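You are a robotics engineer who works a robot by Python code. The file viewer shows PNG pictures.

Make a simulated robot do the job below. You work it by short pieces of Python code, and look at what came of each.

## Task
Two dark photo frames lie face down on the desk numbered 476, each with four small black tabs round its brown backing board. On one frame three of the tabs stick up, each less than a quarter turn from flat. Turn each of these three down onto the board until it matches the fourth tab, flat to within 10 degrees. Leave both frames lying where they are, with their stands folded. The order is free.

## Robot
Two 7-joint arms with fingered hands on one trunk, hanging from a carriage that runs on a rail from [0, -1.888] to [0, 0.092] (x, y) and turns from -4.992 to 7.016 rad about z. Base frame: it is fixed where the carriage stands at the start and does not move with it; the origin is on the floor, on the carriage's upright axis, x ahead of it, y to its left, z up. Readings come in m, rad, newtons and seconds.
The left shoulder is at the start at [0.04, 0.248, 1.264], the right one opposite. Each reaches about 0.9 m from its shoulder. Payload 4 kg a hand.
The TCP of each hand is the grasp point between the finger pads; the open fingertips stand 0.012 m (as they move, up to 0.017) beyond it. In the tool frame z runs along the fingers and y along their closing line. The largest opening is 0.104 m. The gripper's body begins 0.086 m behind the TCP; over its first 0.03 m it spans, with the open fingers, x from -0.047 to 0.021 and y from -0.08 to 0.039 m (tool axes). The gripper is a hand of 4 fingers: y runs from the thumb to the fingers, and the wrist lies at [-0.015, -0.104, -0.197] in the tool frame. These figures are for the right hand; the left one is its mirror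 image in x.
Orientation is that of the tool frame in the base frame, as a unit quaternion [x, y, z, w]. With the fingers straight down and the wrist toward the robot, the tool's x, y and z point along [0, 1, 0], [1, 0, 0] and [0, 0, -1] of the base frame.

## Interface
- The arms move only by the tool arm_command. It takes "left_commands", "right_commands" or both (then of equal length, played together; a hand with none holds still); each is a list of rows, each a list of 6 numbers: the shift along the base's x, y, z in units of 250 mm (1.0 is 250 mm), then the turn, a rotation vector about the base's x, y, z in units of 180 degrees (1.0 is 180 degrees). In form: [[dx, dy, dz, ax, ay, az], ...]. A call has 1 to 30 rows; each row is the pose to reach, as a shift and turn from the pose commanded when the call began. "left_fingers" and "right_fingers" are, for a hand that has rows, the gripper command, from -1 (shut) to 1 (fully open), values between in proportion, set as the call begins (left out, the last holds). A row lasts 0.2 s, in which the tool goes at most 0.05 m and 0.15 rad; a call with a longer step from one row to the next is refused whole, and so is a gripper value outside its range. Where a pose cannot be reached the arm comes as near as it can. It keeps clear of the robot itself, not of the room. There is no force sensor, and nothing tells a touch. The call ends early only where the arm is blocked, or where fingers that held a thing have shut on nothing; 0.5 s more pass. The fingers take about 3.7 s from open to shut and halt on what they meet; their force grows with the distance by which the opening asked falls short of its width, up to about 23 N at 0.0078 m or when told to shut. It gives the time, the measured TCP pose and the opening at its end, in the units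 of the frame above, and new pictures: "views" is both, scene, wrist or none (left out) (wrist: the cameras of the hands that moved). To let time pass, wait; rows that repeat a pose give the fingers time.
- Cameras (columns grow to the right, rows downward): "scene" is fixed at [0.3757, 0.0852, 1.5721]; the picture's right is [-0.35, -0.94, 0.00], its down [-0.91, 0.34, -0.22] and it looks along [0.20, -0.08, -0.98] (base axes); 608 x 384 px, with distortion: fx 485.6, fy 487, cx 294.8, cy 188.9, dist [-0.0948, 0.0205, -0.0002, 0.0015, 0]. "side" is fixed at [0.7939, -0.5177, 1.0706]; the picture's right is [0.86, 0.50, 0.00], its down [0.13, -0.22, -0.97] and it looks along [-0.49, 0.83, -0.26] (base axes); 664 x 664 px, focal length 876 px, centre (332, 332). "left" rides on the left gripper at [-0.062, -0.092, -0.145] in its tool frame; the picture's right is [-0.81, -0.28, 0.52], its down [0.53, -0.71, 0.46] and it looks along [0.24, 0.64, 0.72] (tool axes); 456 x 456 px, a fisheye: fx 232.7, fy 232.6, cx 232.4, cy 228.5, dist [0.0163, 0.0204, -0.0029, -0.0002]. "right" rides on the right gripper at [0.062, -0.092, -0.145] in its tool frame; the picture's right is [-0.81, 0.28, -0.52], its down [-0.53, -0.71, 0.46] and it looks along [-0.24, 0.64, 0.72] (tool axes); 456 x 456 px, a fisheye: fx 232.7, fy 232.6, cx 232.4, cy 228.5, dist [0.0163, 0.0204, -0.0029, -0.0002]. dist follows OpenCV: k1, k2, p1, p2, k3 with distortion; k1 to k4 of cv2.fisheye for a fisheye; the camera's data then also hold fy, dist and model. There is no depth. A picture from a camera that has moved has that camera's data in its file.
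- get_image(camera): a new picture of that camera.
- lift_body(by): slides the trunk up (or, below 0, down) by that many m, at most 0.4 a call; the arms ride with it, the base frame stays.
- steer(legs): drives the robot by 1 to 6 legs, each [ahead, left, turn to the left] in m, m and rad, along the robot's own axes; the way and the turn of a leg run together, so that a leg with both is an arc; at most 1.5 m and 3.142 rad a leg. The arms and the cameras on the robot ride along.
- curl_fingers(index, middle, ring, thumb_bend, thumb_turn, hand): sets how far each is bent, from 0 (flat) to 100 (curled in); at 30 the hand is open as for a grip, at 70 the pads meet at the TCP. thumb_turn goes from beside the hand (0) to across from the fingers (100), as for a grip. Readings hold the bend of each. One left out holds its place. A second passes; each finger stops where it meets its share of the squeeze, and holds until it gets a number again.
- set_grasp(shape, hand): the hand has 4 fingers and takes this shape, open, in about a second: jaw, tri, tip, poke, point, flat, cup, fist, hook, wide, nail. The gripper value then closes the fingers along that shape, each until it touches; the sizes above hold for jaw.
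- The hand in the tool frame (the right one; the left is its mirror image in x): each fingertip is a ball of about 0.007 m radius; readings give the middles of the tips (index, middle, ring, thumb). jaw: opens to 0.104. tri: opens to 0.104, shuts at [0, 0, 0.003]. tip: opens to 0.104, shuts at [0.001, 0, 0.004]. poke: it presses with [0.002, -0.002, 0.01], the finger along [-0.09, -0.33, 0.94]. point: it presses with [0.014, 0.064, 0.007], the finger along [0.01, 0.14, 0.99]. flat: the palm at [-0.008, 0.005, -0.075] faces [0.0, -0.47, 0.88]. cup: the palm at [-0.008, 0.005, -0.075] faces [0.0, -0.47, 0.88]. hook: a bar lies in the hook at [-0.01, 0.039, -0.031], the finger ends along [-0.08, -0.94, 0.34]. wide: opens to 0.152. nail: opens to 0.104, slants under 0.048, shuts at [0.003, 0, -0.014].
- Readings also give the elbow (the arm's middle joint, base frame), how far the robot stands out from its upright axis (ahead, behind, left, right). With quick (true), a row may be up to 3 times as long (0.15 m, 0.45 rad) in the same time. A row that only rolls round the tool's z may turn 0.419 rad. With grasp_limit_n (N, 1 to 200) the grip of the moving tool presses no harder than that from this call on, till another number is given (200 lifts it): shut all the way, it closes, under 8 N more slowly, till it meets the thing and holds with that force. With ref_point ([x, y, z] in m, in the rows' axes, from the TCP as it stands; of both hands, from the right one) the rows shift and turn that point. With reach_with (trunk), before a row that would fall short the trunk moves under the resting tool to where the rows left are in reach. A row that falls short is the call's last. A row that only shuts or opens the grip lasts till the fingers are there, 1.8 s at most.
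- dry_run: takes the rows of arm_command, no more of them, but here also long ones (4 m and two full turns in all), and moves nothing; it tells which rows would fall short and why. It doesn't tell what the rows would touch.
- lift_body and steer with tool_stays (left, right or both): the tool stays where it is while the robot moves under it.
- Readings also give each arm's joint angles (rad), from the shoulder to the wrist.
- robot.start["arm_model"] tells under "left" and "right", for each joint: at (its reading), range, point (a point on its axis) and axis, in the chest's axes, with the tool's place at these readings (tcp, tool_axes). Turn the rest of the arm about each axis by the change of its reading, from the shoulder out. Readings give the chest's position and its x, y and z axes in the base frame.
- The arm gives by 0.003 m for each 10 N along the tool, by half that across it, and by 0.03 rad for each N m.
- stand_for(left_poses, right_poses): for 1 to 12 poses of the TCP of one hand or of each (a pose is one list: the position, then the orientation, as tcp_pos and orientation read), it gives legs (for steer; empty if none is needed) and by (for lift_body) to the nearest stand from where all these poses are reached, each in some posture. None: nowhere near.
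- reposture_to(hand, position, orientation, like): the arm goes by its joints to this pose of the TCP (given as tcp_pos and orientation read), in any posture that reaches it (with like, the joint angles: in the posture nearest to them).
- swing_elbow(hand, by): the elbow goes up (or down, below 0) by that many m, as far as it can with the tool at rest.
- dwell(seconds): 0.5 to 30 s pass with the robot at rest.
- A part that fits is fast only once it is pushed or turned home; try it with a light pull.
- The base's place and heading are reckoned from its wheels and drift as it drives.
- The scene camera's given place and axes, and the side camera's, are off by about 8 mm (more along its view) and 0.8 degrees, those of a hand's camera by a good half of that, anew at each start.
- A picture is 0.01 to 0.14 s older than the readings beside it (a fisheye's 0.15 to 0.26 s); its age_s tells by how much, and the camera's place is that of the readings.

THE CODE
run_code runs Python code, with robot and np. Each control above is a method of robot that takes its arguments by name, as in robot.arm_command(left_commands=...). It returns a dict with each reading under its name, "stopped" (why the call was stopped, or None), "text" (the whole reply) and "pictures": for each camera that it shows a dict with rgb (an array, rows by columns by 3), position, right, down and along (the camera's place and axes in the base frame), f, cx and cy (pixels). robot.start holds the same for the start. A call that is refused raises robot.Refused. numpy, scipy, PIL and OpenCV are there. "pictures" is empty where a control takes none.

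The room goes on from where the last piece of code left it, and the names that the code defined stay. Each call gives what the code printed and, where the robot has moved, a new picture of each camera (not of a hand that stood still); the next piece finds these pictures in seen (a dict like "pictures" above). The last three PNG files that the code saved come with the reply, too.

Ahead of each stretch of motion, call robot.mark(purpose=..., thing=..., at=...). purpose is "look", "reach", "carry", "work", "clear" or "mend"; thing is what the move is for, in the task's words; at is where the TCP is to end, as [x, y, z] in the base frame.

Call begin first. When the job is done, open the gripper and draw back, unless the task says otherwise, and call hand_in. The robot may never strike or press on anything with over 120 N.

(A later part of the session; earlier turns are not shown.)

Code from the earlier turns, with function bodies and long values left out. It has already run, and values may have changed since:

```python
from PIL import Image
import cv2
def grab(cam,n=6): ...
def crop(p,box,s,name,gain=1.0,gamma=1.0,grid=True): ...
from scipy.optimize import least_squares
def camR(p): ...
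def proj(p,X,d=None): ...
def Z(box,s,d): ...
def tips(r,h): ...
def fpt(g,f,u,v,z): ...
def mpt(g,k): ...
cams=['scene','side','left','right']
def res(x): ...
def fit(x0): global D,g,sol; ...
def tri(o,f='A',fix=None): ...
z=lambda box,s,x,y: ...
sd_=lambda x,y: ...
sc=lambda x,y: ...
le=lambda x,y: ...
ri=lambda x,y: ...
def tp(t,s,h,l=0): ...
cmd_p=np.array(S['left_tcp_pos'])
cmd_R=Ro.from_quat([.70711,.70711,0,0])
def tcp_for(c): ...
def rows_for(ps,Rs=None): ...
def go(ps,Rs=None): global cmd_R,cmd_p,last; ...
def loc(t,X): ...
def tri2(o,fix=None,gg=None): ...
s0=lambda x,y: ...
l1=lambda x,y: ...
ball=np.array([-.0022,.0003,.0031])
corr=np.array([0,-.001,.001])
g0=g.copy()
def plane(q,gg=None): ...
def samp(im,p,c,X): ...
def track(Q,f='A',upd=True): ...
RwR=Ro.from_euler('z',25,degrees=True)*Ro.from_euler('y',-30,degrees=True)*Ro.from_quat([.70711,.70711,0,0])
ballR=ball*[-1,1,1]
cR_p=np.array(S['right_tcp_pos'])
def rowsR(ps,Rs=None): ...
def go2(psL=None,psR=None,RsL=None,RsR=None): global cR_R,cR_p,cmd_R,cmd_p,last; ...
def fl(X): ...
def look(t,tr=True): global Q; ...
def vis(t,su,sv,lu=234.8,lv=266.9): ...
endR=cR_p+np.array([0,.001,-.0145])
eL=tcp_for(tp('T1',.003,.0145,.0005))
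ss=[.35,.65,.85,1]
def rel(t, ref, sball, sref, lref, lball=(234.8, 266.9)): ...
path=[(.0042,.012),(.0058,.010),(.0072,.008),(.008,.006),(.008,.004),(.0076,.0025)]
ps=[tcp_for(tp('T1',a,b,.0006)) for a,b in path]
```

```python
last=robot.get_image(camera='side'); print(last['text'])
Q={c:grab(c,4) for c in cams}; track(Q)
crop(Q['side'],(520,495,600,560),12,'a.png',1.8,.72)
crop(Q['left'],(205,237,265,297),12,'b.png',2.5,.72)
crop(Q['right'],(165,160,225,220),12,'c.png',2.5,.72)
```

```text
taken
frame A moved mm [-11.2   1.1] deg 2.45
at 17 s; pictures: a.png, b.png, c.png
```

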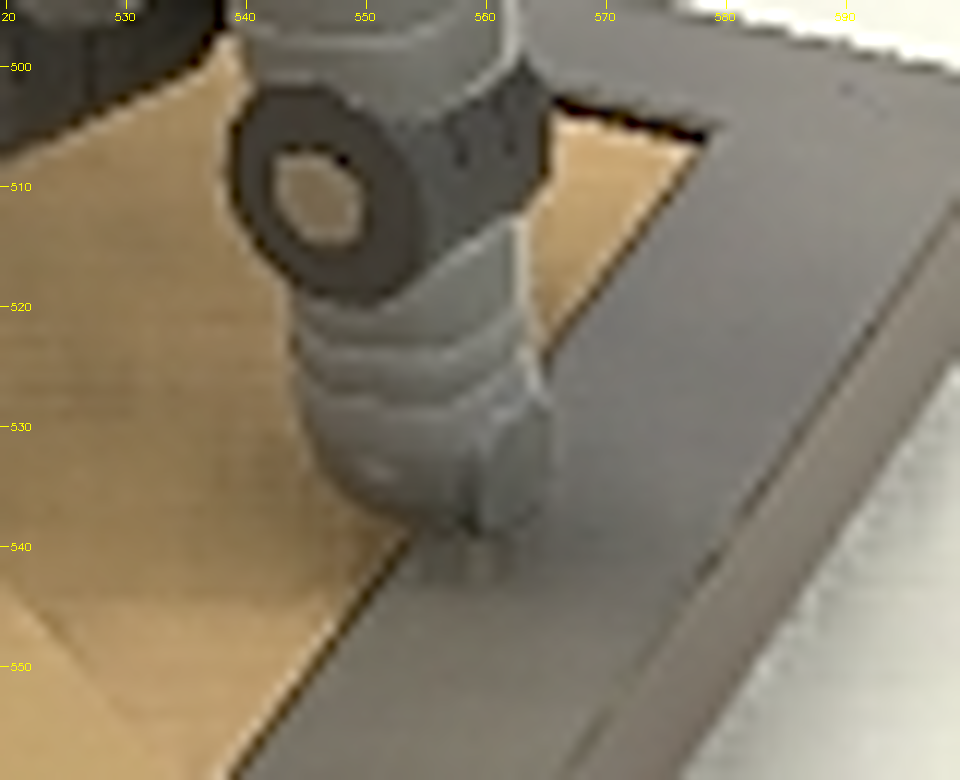

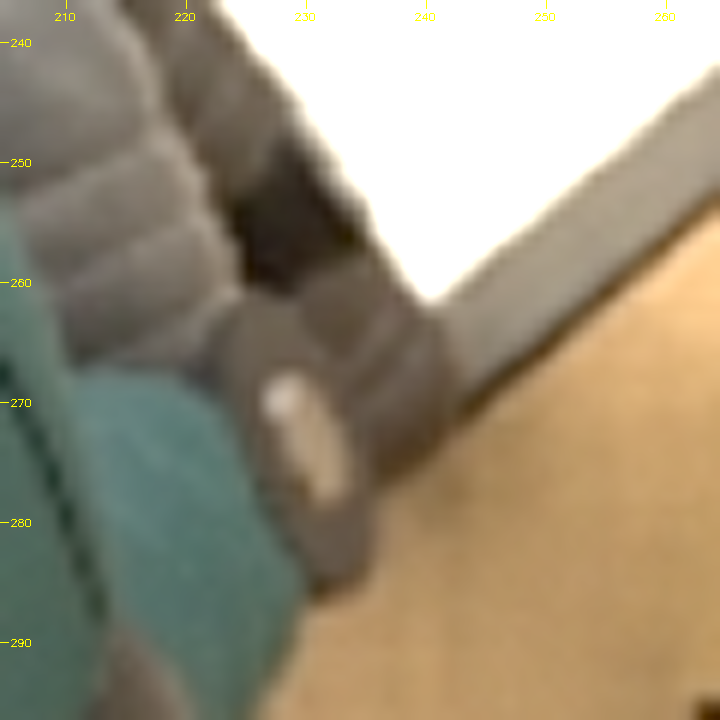

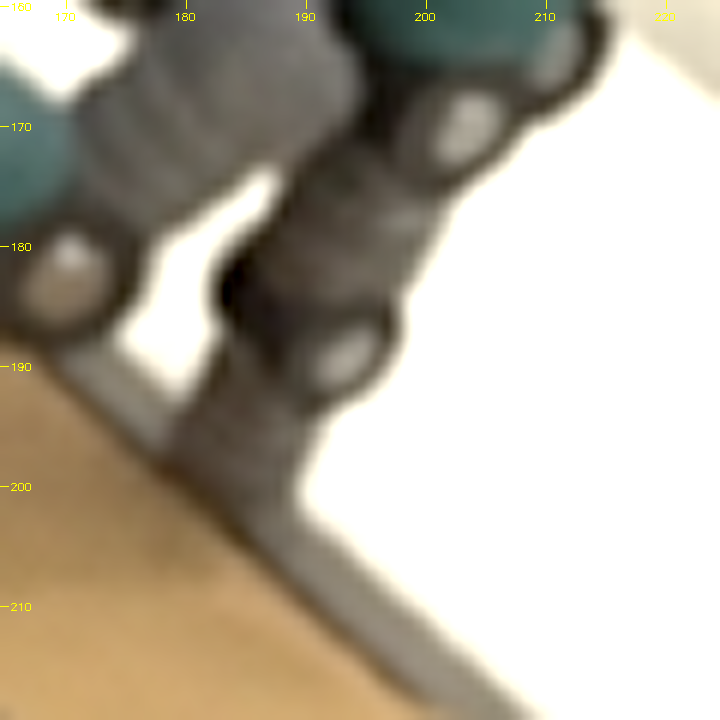

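```python
print(loc('T1',cmd_p+cmd_R.apply(ball)-corr))
ps=[tcp_for(tp('T1',a,b,.0006)) for a,b in [(.0015,.007),(.003,.012),(.0068,.0145)]]
robot.mark(purpose='mend',thing='first raised tab',at=ps[-1].tolist())
r=go2(ps)
look('T1')
```

```text
[ 3.9  2.5 -0.4]
stopped None t 18.6
left [0.6428, 0.0568, 0.778] err mm [-0.2  2.1 -2.1] rot [-0.0024  0.0017  0.0018] tip [-0.0028, -0.0006, 0.0022] [71.0, 93.0, 95.0, 100.0, 100.0]
right [0.5871, -0.0476, 0.7721] err mm [0.1 2.6 5.9] rot [ 0.0045 -0.0044 -0.003 ] tip [0.0042, -0.0063, 0.0001] [73.0, 93.0, 95.0, 100.0, 100.0]
frame A moved mm [-14.    1.2] deg 2.48
tip loc (in,up,lat) mm [ 5.6 13.7  1.7] right tip in frame [-82.4 -13.3   6.7]
side [520, 497, 580, 557] 10
left [209, 242, 269, 302] 10
at 19 s; pictures: scene, left, side, a.png
```

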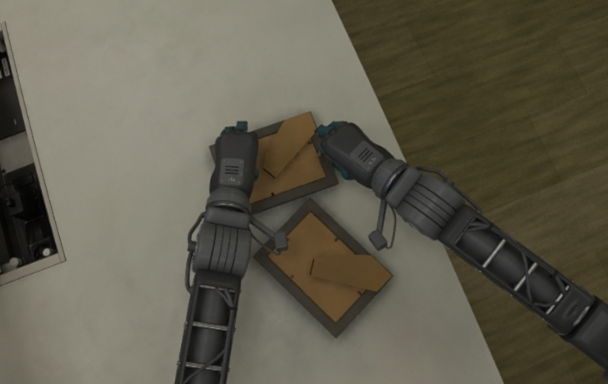

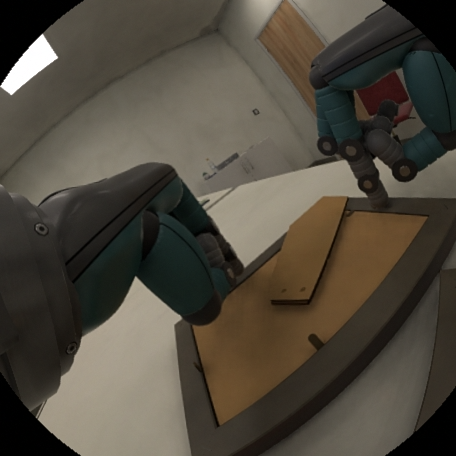

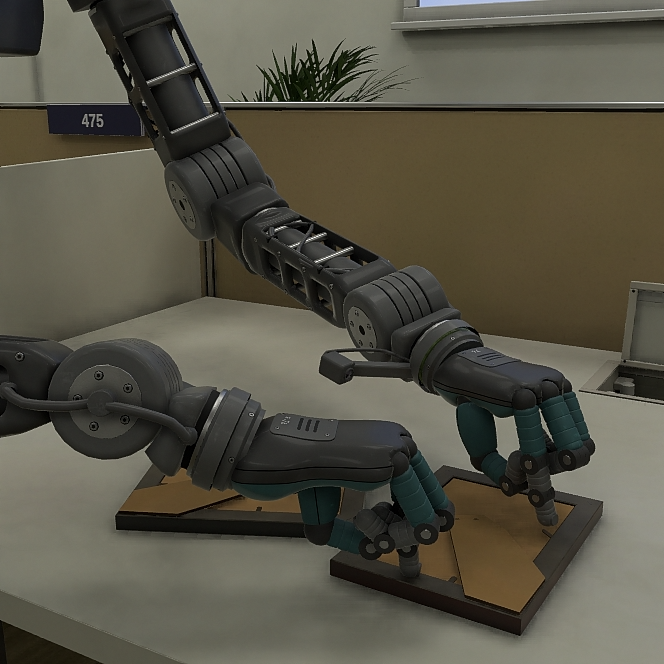

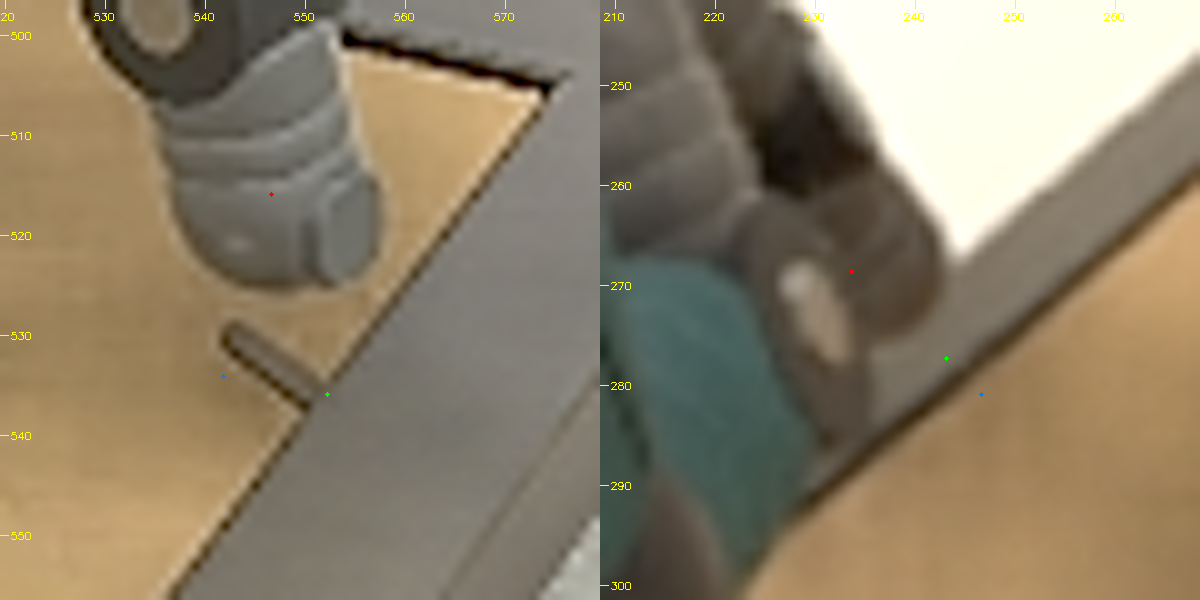

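```python
look('T1')
def ang(t,uv,c='side',l=None):
    def r(x): return proj(Q[c],tp(t,x[1]*np.cos(x[0]),-.0007+x[1]*np.sin(x[0])),D[c])[0]-uv
    s=least_squares(r,[.3,.008]); print('angle',np.degrees(s.x[0]).round(1),'len',s.x[1].round(4))
ang('T1',z((520,497),10,224,331))
crop(Q['side'],(300,400,620,650),3,'b.png',1.8,.72)
crop(Q['left'],(290,70,456,236),5,'c.png',1.8,.72)
print(last['text'])
```

```text
frame A moved mm [-14.    1.2] deg 2.48
tip loc (in,up,lat) mm [ 5.6 13.7  1.7] right tip in frame [-82.4 -13.3   6.7]
side [520, 497, 580, 557] 10
left [209, 242, 269, 302] 10
angle 24.4 len 0.0087
t: 18.6
left_tcp_pos: [0.6428, 0.0568, 0.778]
left_orientation: [0.806, 0.515, 0.156, 0.247]
left_width: 0.0
left_shape: poke
left_bend: [71.0, 93.0, 95.0, 100.0, 100.0]
left_fingertips: [[-0.0028, -0.0006, 0.0022], [0.0092, -0.0035, -0.0473], [0.0251, -0.0066, -0.0547], [-0.0062, -0.003, -0.0411]]
left_joint angles: [0.309, 0.223, -0.604, 1.267, 0.101, -0.185, 0.274]
left_elbow: [0.1622, 0.3033, 0.967]
right_tcp_pos: [0.5871, -0.0476, 0.7721]
right_orientation: [0.52, 0.813, 0.221, 0.14]
right_width: 0.0
right_shape: poke
right_bend: [73.0, 93.0, 95.0, 100.0, 100.0]
right_fingertips: [[0.0042, -0.0063, 0.0001], [-0.0088, -0.0047, -0.0473], [-0.0243, -0.0062, -0.0553], [0.0061, -0.0051, -0.0404]]
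right_joint angles: [0.154, 0.225, -0.557, 1.461, 0.037, -0.312, 0.258]
right_elbow: [0.1138, -0.3074, 0.953]
left joints allow a turn about the tool's z of: [5.236, -0.349]
trunk travel left (down, up): [-0.386, 0.377]
robot x, y, heading: [-0.0007, 0.0012, 0.001]
stands out: [0.671, 0.094, 0.382, 0.381]
chest position: [0.0012, -0.0002, 1.2636]
chest axes: [[1.0, 0.0, -0.0001], [0.0, 1.0, 0.0], [0.0001, 0.0, 1.0]]
at 19 s; pictures: a.png, b.png, c.png
```

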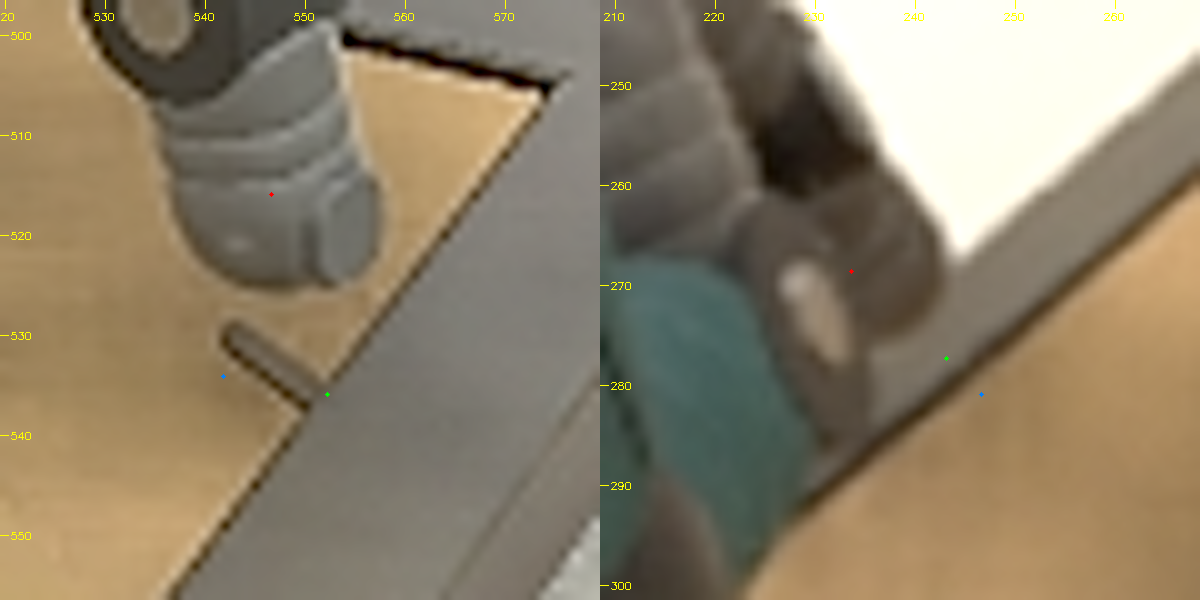

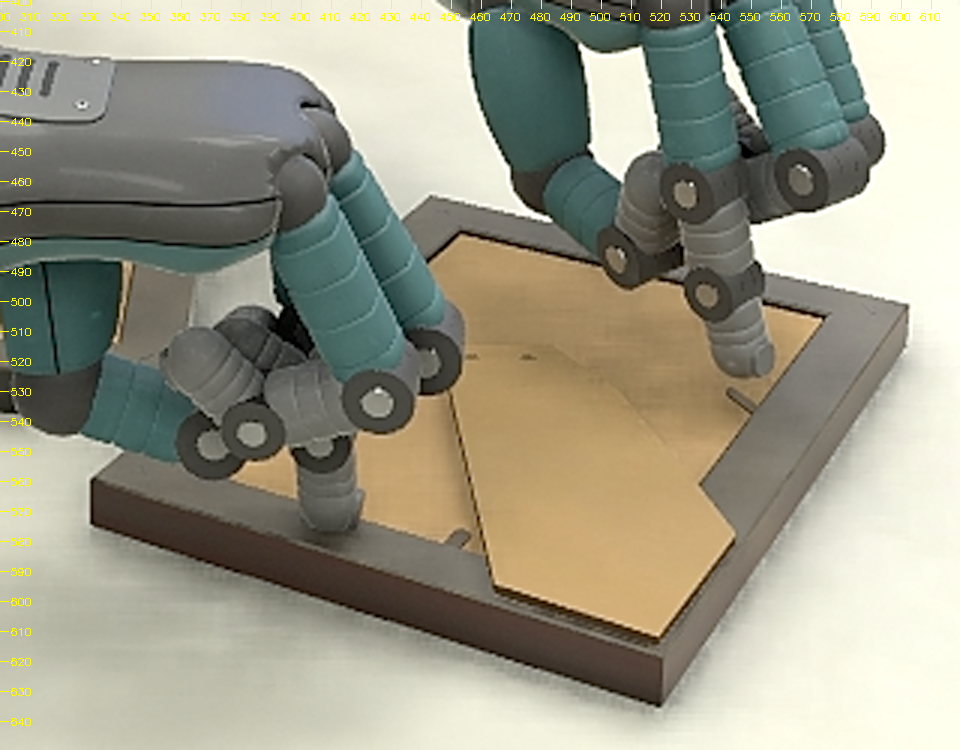

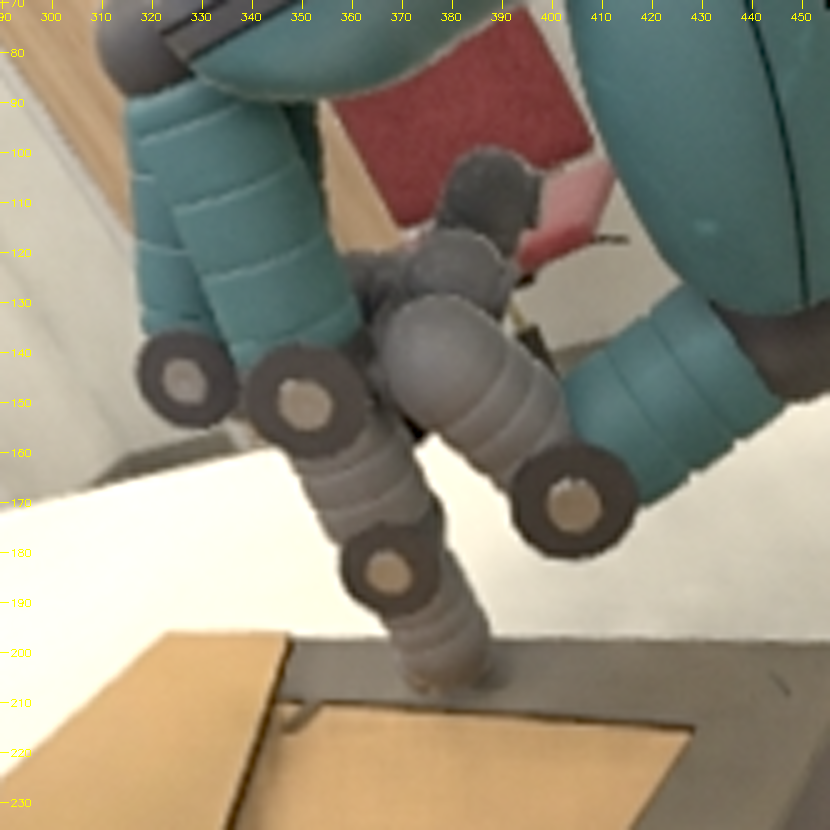

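```python
ps=[tcp_for(tp('T1',a,b,.0003)) for a,b in [(.0062,.0115),(.007,.008),(.0073,.005),(.0073,.002)]]
robot.mark(purpose='work',thing='first raised tab',at=ps[-1].tolist())
r=go2(ps)
look('T1')
```

```text
stopped None t 19.9
left [0.6401, 0.0536, 0.7692] err mm [ 0.4 -0.9  1.6] rot [-0.0067 -0.0033  0.0024] tip [-0.0024, 0.0045, 0.0038] [68.0, 93.0, 95.0, 100.0, 100.0]
right [0.5873, -0.0478, 0.7719] err mm [0.3 2.4 5.7] rot [ 0.0034 -0.006  -0.0034] tip [0.0028, -0.006, 0.001] [73.0, 93.0, 95.0, 100.0, 100.0]
frame A moved mm [-14.    1.1] deg 2.52
tip loc (in,up,lat) mm [ 3.3  6.4 -3.2] right tip in frame [-83.5 -11.9   5.8]
side [520, 497, 580, 557] 10
left [201, 236, 261, 296] 10
at 21 s; pictures: scene, left, side, a.png
```

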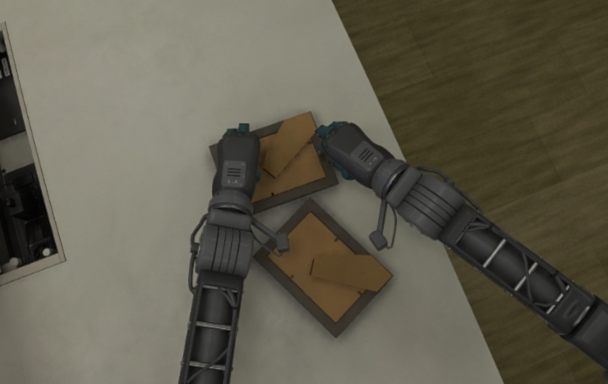

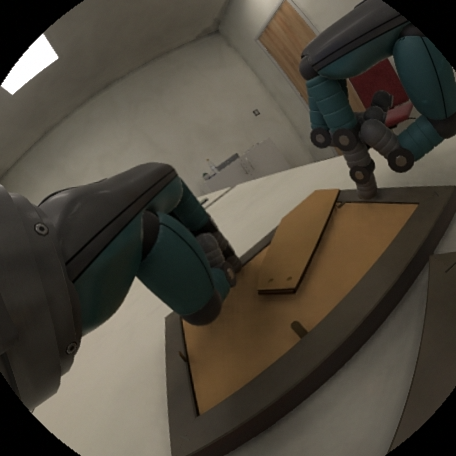

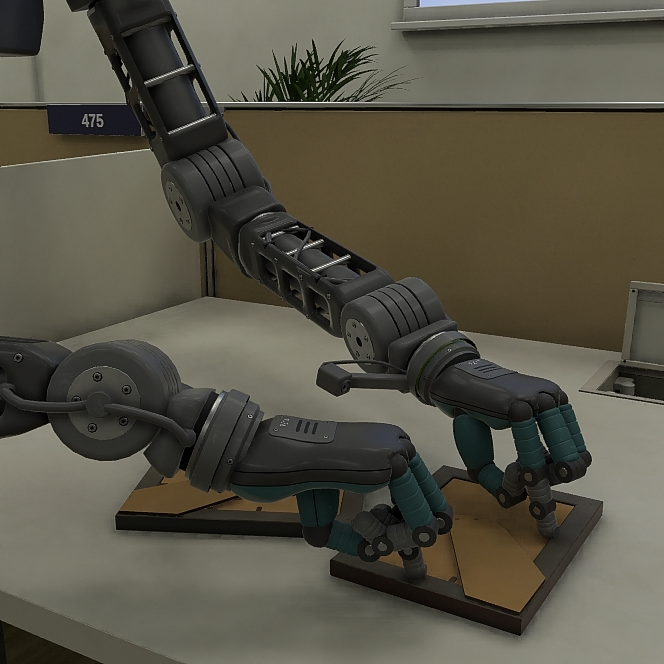

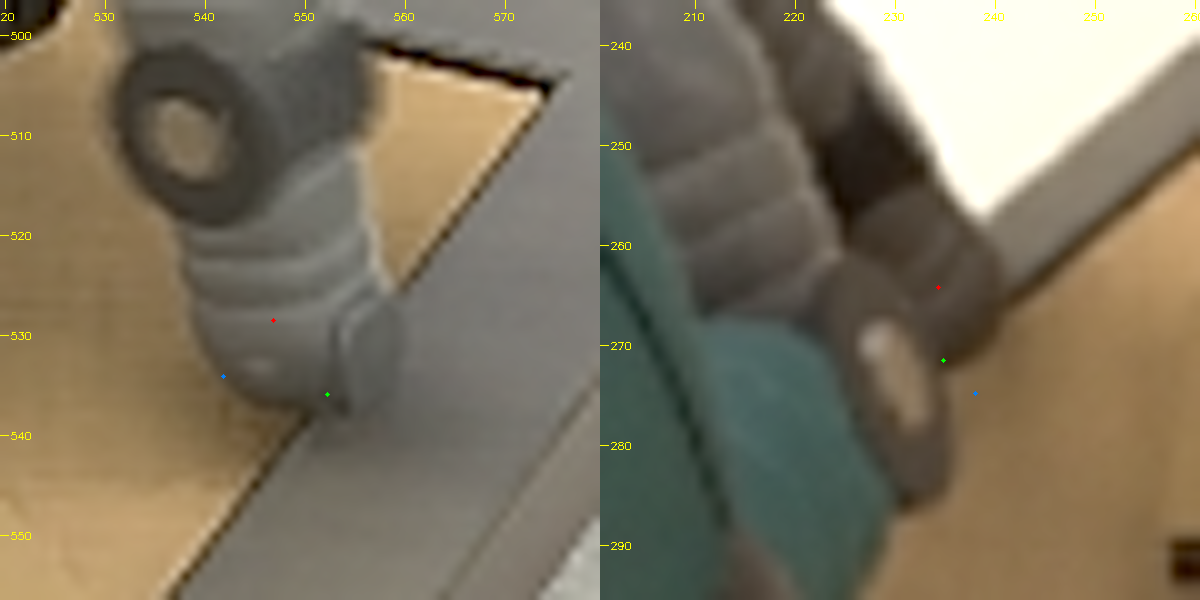

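```python
look('T1')
crop(Q['side'],(300,400,620,650),3,'b.png',1.8,.72)
crop(Q['right'],(165,160,225,220),12,'c.png',2.5,.72)
```

```text
frame A moved mm [-14.    1.1] deg 2.55
tip loc (in,up,lat) mm [ 3.3  6.4 -3.3] right tip in frame [-83.5 -12.    5.8]
side [520, 497, 580, 557] 10
left [201, 237, 261, 297] 10
at 22 s; pictures: a.png, b.png, c.png
```

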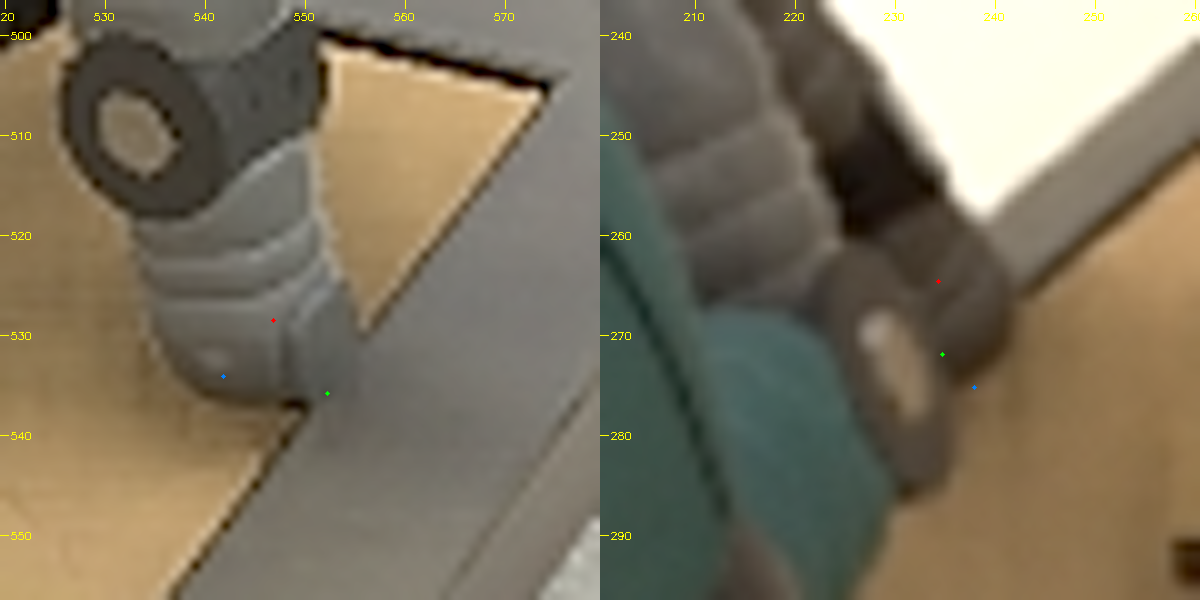

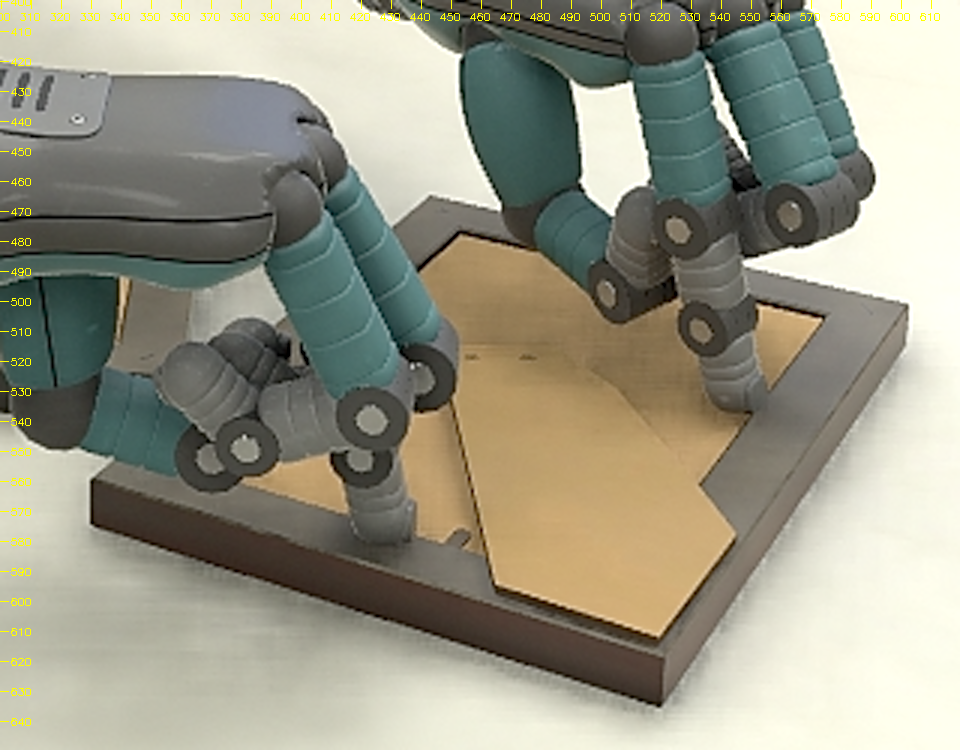

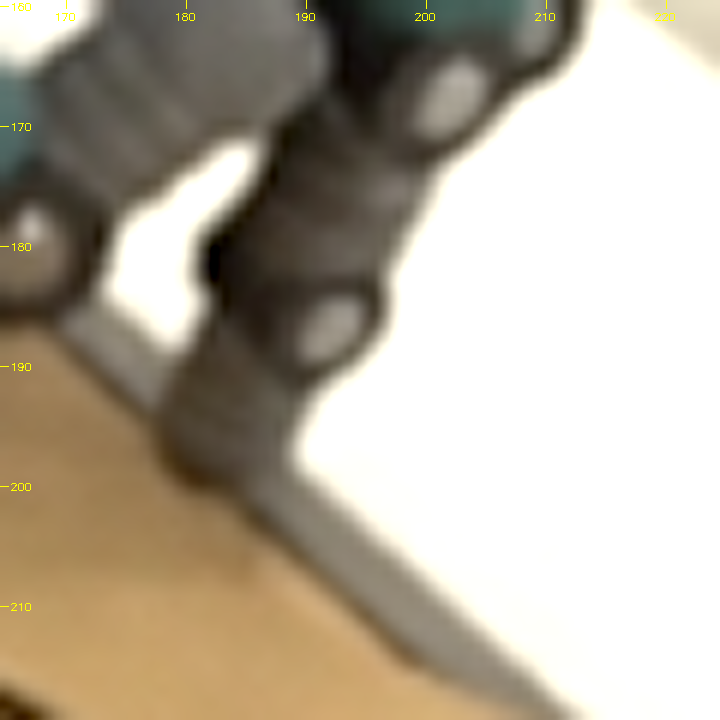

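```python
print('thumb IP pin',tri2([('side',Q['side'],z((300,400),3,607,295)),('right',Q['right'],z((165,160),12,25,243))]))
print('ball',tri2([('side',Q['side'],z((520,497),10,243,308)),('right',Q['right'],z((165,160),12,222,425))]))
a0=cmd_p.copy()
ps=[tcp_for(tp('T1',.0068,.009)),tcp_for(tp('T1',.012,.019)),tcp_for(tp('T1',.035,.024)),tcp_for(tp('T1',.066,.025)),tcp_for(tp('T3',.010,.024)),tcp_for(tp('T3',-.004,.020)),tcp_for(tp('T3',-.007,.014)),tcp_for(tp('T3',-.007,.0095))]
b0=cR_p.copy(); b1=b0+[0,0,.014]
psR=[b0+(b1-b0)*a for a in (.35,.6,.8,.9,.95,.98,1,1)]
robot.mark(purpose='reach',thing='second raised tab',at=ps[-1].tolist())
r=go2(ps,psR)
look('T3')
crop(Q['side'],(520,505,580,565),10,'b.png',1.8,.72)
```

```text
thumb IP pin (array([0.0239, 0.0101, 0.0182]), array([ 0.4, -1.5, -0.3,  2. ]))
ball (array([0.0169, 0.0453, 0.0059]), array([ 0.2, -0.7, -0.2,  1.2]))
stopped None t 24.6
left [0.5355, 0.058, 0.7742] err mm [-1.3  0.9 -0.9] rot [-0.0021  0.0013  0.0002] tip [-0.0018, 0.0001, 0.003] [71.0, 93.0, 95.0, 100.0, 100.0]
right [0.5871, -0.0499, 0.7791] err mm [ 0.1  0.3 -1.1] rot [-0.0032 -0.0001 -0.0004] tip [0.0017, 0.001, 0.0024] [71.0, 93.0, 95.0, 100.0, 100.0]
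frame A moved mm [-14.5   0.5] deg 2.83
tip loc (in,up,lat) mm [-7.9  9.6 -1.2] right tip in frame [-83.   -5.6  15.3]
side [395, 466, 455, 526] 10
left [205, 236, 265, 296] 10
at 25 s; pictures: scene, right, left, side, a.png, b.png
```

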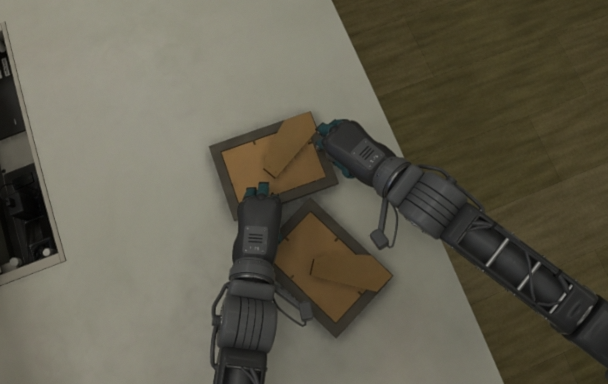

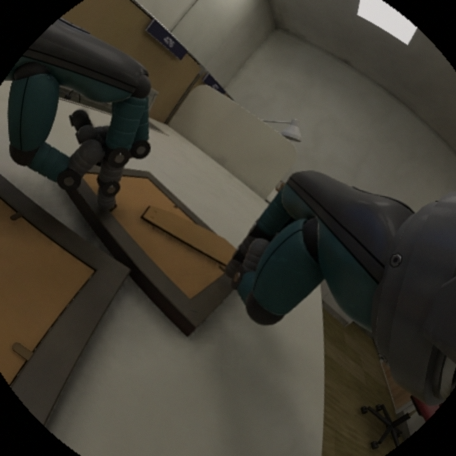

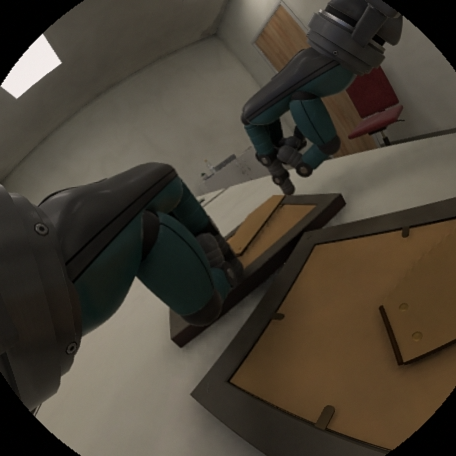

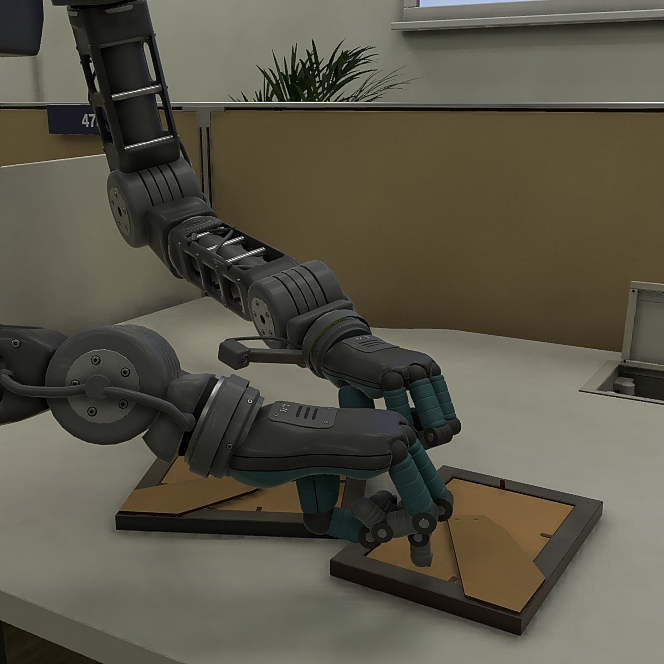

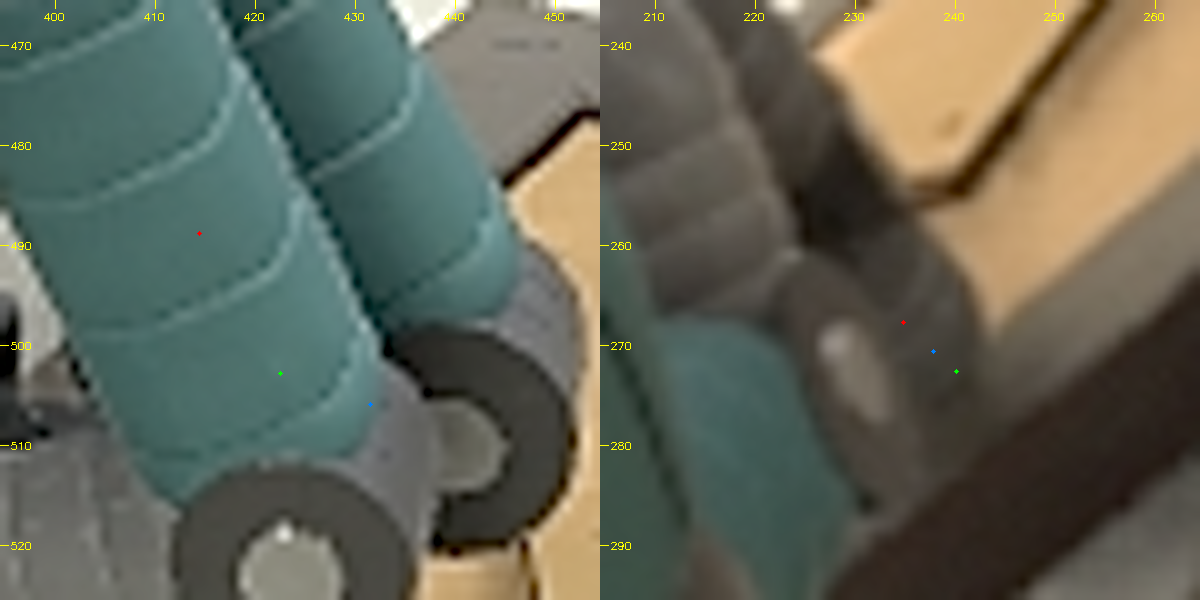

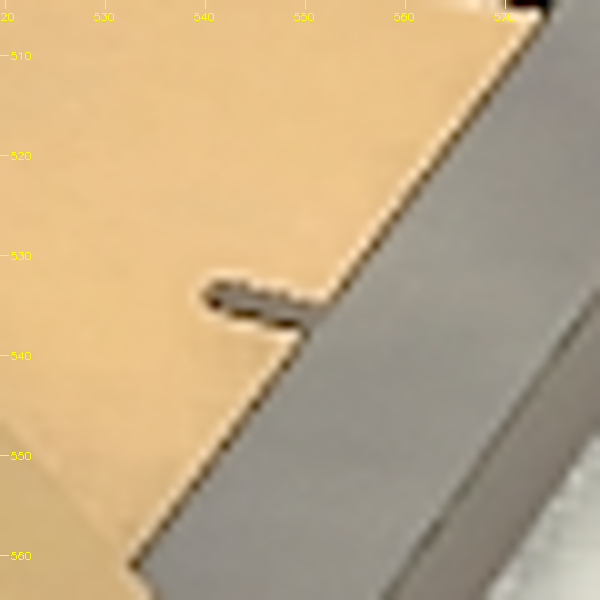

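```python
ang('T1',z((520,505),10,205,293))
ps=[tcp_for(tp('T3',a,.0097)) for a in (-.003,.001,.005,.008,.010)]
b0=cR_p.copy(); b1=fpt(g0,'A',-.0845,-.037,.015)-RwR.apply(ballR)
psR=[b0+(b1-b0)*a for a in (.15,.4,.7,.9,1)]
robot.mark(purpose='mend',thing='photo frame, back to its place',at=ps[-1].tolist())
r=go2(ps,psR)
def look(t,tr=True):
    global Q
    Q={c:grab(c,3) for c in cams}
    if tr: track(Q)
    X=tips(last,'left')[0]; XR=tips(last,'right')[0]; print('tip loc (in,up,lat) mm',loc(t,X),'commanded',loc(t,cmd_p+cmd_R.apply(ball)-corr),'right tip in frame',fl(XR))
    out=[]
    for c,hw,s in [('side',30,10),('right',30,10)]:
        u,v=proj(Q[c],tp(t,0.002,.006),D[c])[0].astype(int); box=(u-hw,v-hw,u+hw,v+hw)
        a=crop(Q[c],box,s,None,1.8 if c=='side' else 2.3,0.72)
        for Y,col in [(X,(255,0,0)),(tp(t,0,0),(0,255,0)),(tp(t,.0085,-.0007),(0,128,255))]:
            q=(proj(Q[c],Y,D[c])[0]-box[:2]+.5)*s; cv2.circle(a,tuple(int(k) for k in q),2,col,-1)
        print(c,[int(b) for b in box],s); out.append(a)
    Image.fromarray(np.hstack(out)).save('a.png')
look('T3')
```

```text
angle 0.5 len 0.0085
stopped None t 26.0
left [0.5534, 0.0574, 0.7747] err mm [ 0.1  1.5 -0.6] rot [-0.0048  0.0018 -0.0006] tip [-0.0018, 0.0001, 0.003] [71.0, 93.0, 95.0, 100.0, 100.0]
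right [0.5646, -0.0488, 0.7792] err mm [-1.9  0.9 -0.5] rot [-0.0032 -0.0001 -0.0004] tip [0.0017, 0.001, 0.0024] [71.0, 93.0, 95.0, 100.0, 100.0]
frame A moved mm [-0.8 -2. ] deg 0.62
tip loc (in,up,lat) mm [-4.5 10.1 -1.1] commanded [-4.5  9.7 -0.2] right tip in frame [-81.6 -38.7  15.4]
side [411, 470, 471, 530] 10
right [113, 172, 173, 232] 10
at 26 s; pictures: scene, right, left, side, a.png
```

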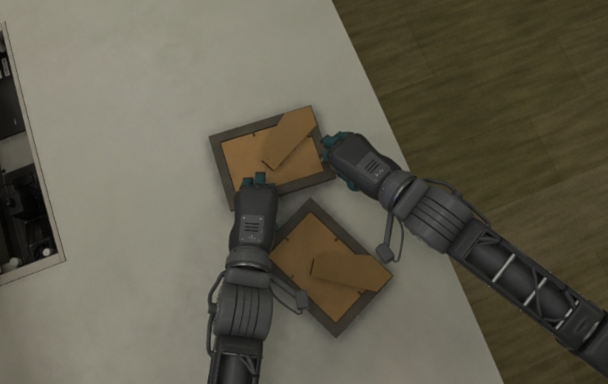

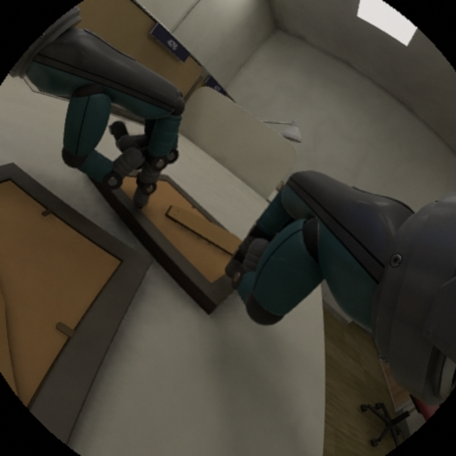

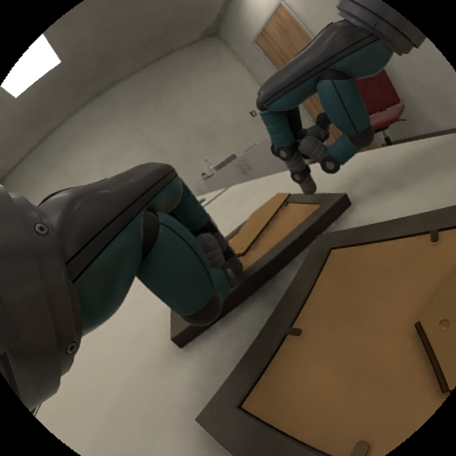

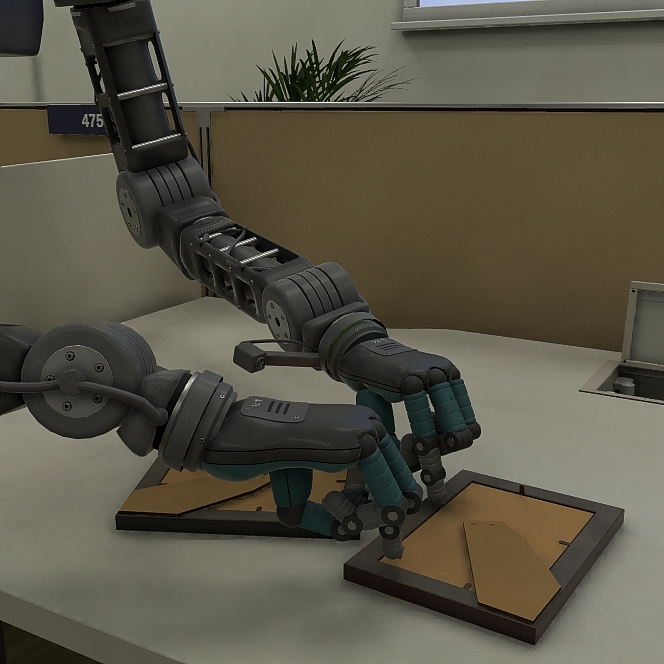

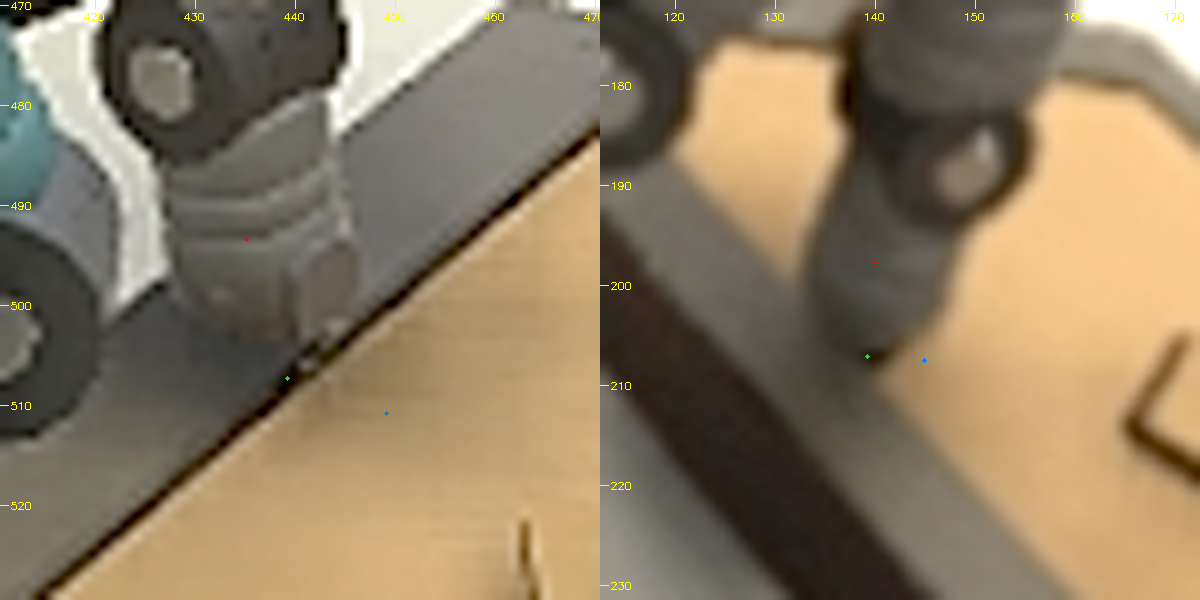

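```python
ps=[tcp_for(tp('T3',a,b)) for a,b in [(-.0048,.0125),(-.002,.0155),(.0015,.016),(.0035,.015)]]
b0=cR_p.copy(); b1=b0+[0,-.002,-.0135]
psR=[b0+(b1-b0)*a for a in (.35,.65,.85,1)]
robot.mark(purpose='reach',thing='second raised tab',at=ps[-1].tolist())
r=go2(ps,psR)
look('T3')
```

```text
stopped None t 27.3
left [0.5607, 0.056, 0.7801] err mm [-0.5  0.7 -0.5] rot [-0.0048  0.0018 -0.0006] tip [-0.0029, 0.0016, 0.0025] [71.0, 93.0, 95.0, 100.0, 100.0]
right [0.5664, -0.0506, 0.7696] err mm [-0.1  1.1  3.4] rot [-0.0003 -0.0036 -0.003 ] tip [0.002, 0.0028, 0.0037] [71.0, 93.0, 95.0, 100.0, 100.0]
frame A moved mm [ 0.7 -1.7] deg 0.83
tip loc (in,up,lat) mm [ 2.  16.8  1.5] commanded [ 2.1 15.   0.3] right tip in frame [-82.3 -36.7   5.6]
side [413, 471, 473, 531] 10
right [119, 164, 179, 224] 10
at 27 s; pictures: scene, right, left, side, a.png
```

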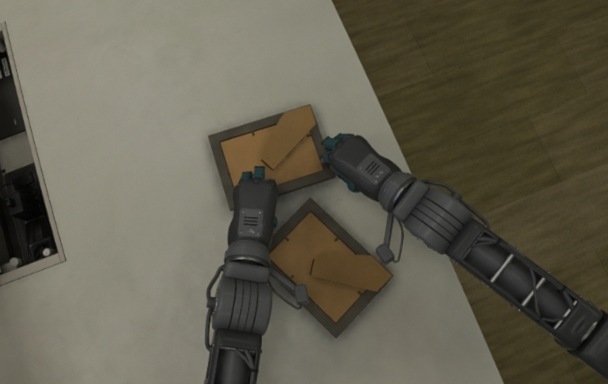

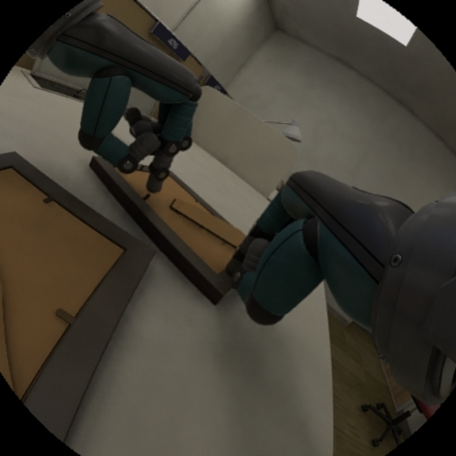

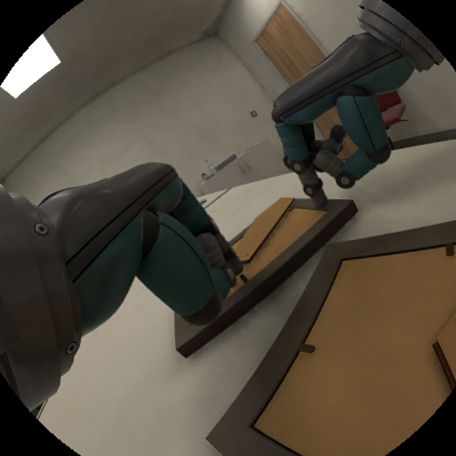

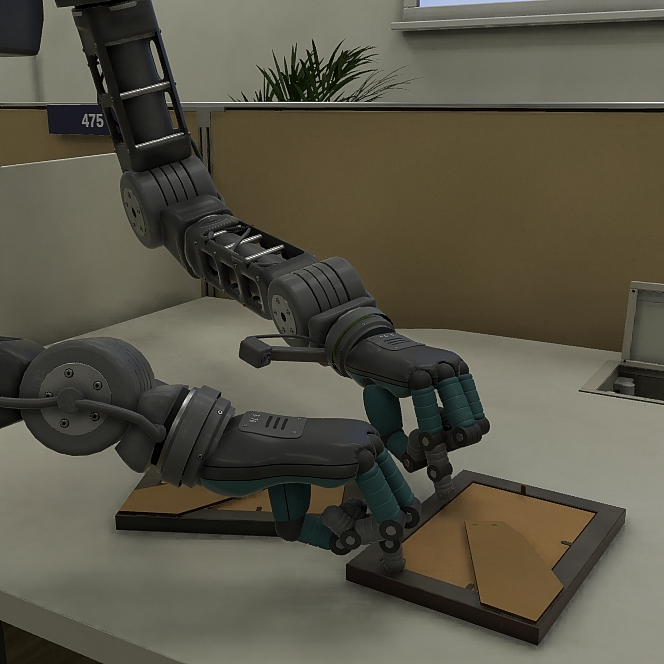

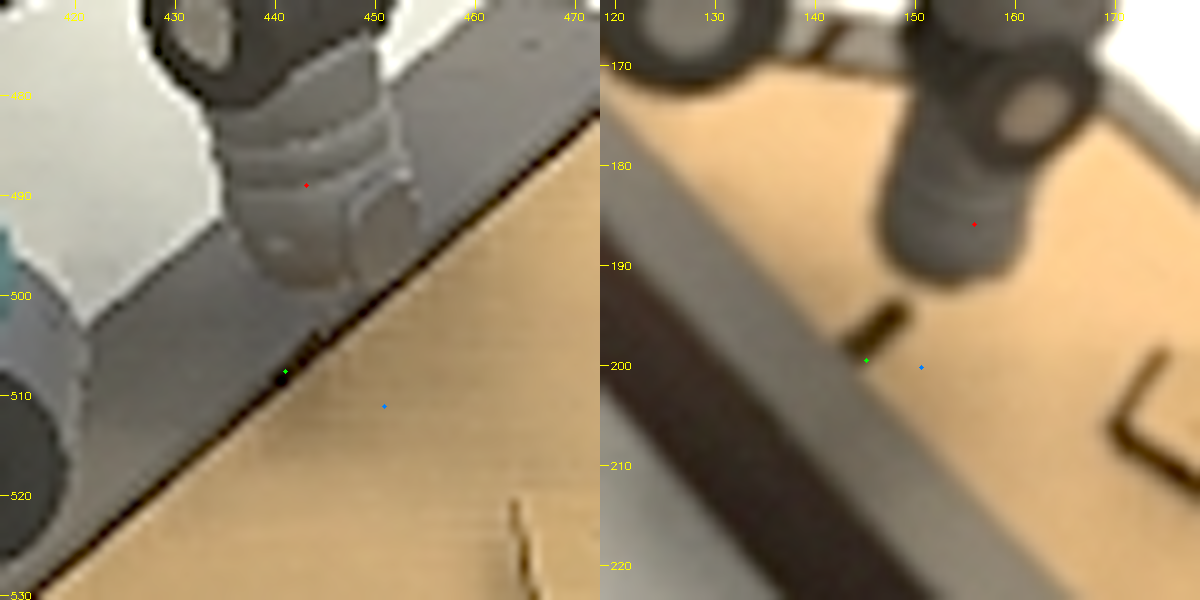

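```python
def rel2(t,ref,o):
    X0=tp(t,*ref)
    def r(x):
        X=tp(t,*x)
        return np.concatenate([(proj(Q[c],X,D[c])-proj(Q[c],X0,D[c]))[0]-(np.array(b)-a)/10 for c,(b,a) in o.items()])
    s=least_squares(r,np.zeros(3)); print('ball',(s.x*1e3).round(1),s.fun.round(1),'commanded',loc(t,cmd_p+cmd_R.apply(ball)-corr))
rel2('T3',(.0043,.0059,0),{'side':((308,202),(322,331)),'right':((352,215),(303,305))})
crop(Q['left'],(210,240,270,300),10,'b.png',2.2,.72)
```

```text
ball [ 3.  16.6  0.5] [-0.   0.   0.  -0.1] commanded [ 2.1 15.   0.3]
at 27 s; pictures: b.png
```

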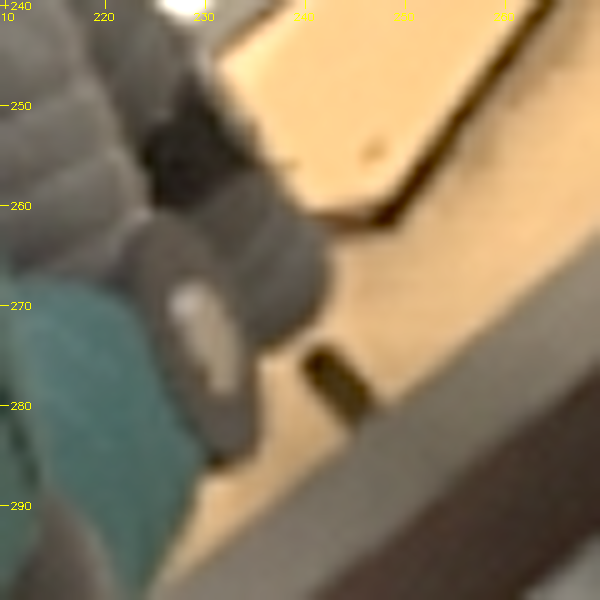

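```python
ps=[tcp_for(tp('T3',a,b,-.0005)) for a,b in [(.003,.0122),(.0038,.0098),(.0048,.0075),(.0054,.0053),(.0055,.0033),(.0055,.0017)]]
robot.mark(purpose='work',thing='second raised tab',at=ps[-1].tolist())
r=go2(ps)
look('T3')
crop(Q['left'],(210,240,270,300),10,'b.png',2.2,.72)
```

```text
stopped None t 29.0
left [0.5667, 0.0562, 0.7687] err mm [2.1 0.3 1.4] rot [-0.0059 -0.0034 -0.0003] tip [-0.0022, 0.0007, 0.003] [71.0, 93.0, 95.0, 100.0, 100.0]
right [0.57, -0.0506, 0.7716] err mm [3.5 1.1 5.4] rot [ 0.0037 -0.0091 -0.002 ] tip [0.003, -0.0039, 0.0024] [72.0, 93.0, 95.0, 100.0, 100.0]
frame A moved mm [-3.  -1.2] deg 1.9
tip loc (in,up,lat) mm [11.8  4.4 -0.3] commanded [ 9.5  1.7 -1.1] right tip in frame [-83.8 -37.2   5.4]
side [408, 470, 468, 530] 10
right [111, 167, 171, 227] 10
at 29 s; pictures: scene, right, left, side, a.png, b.png
```

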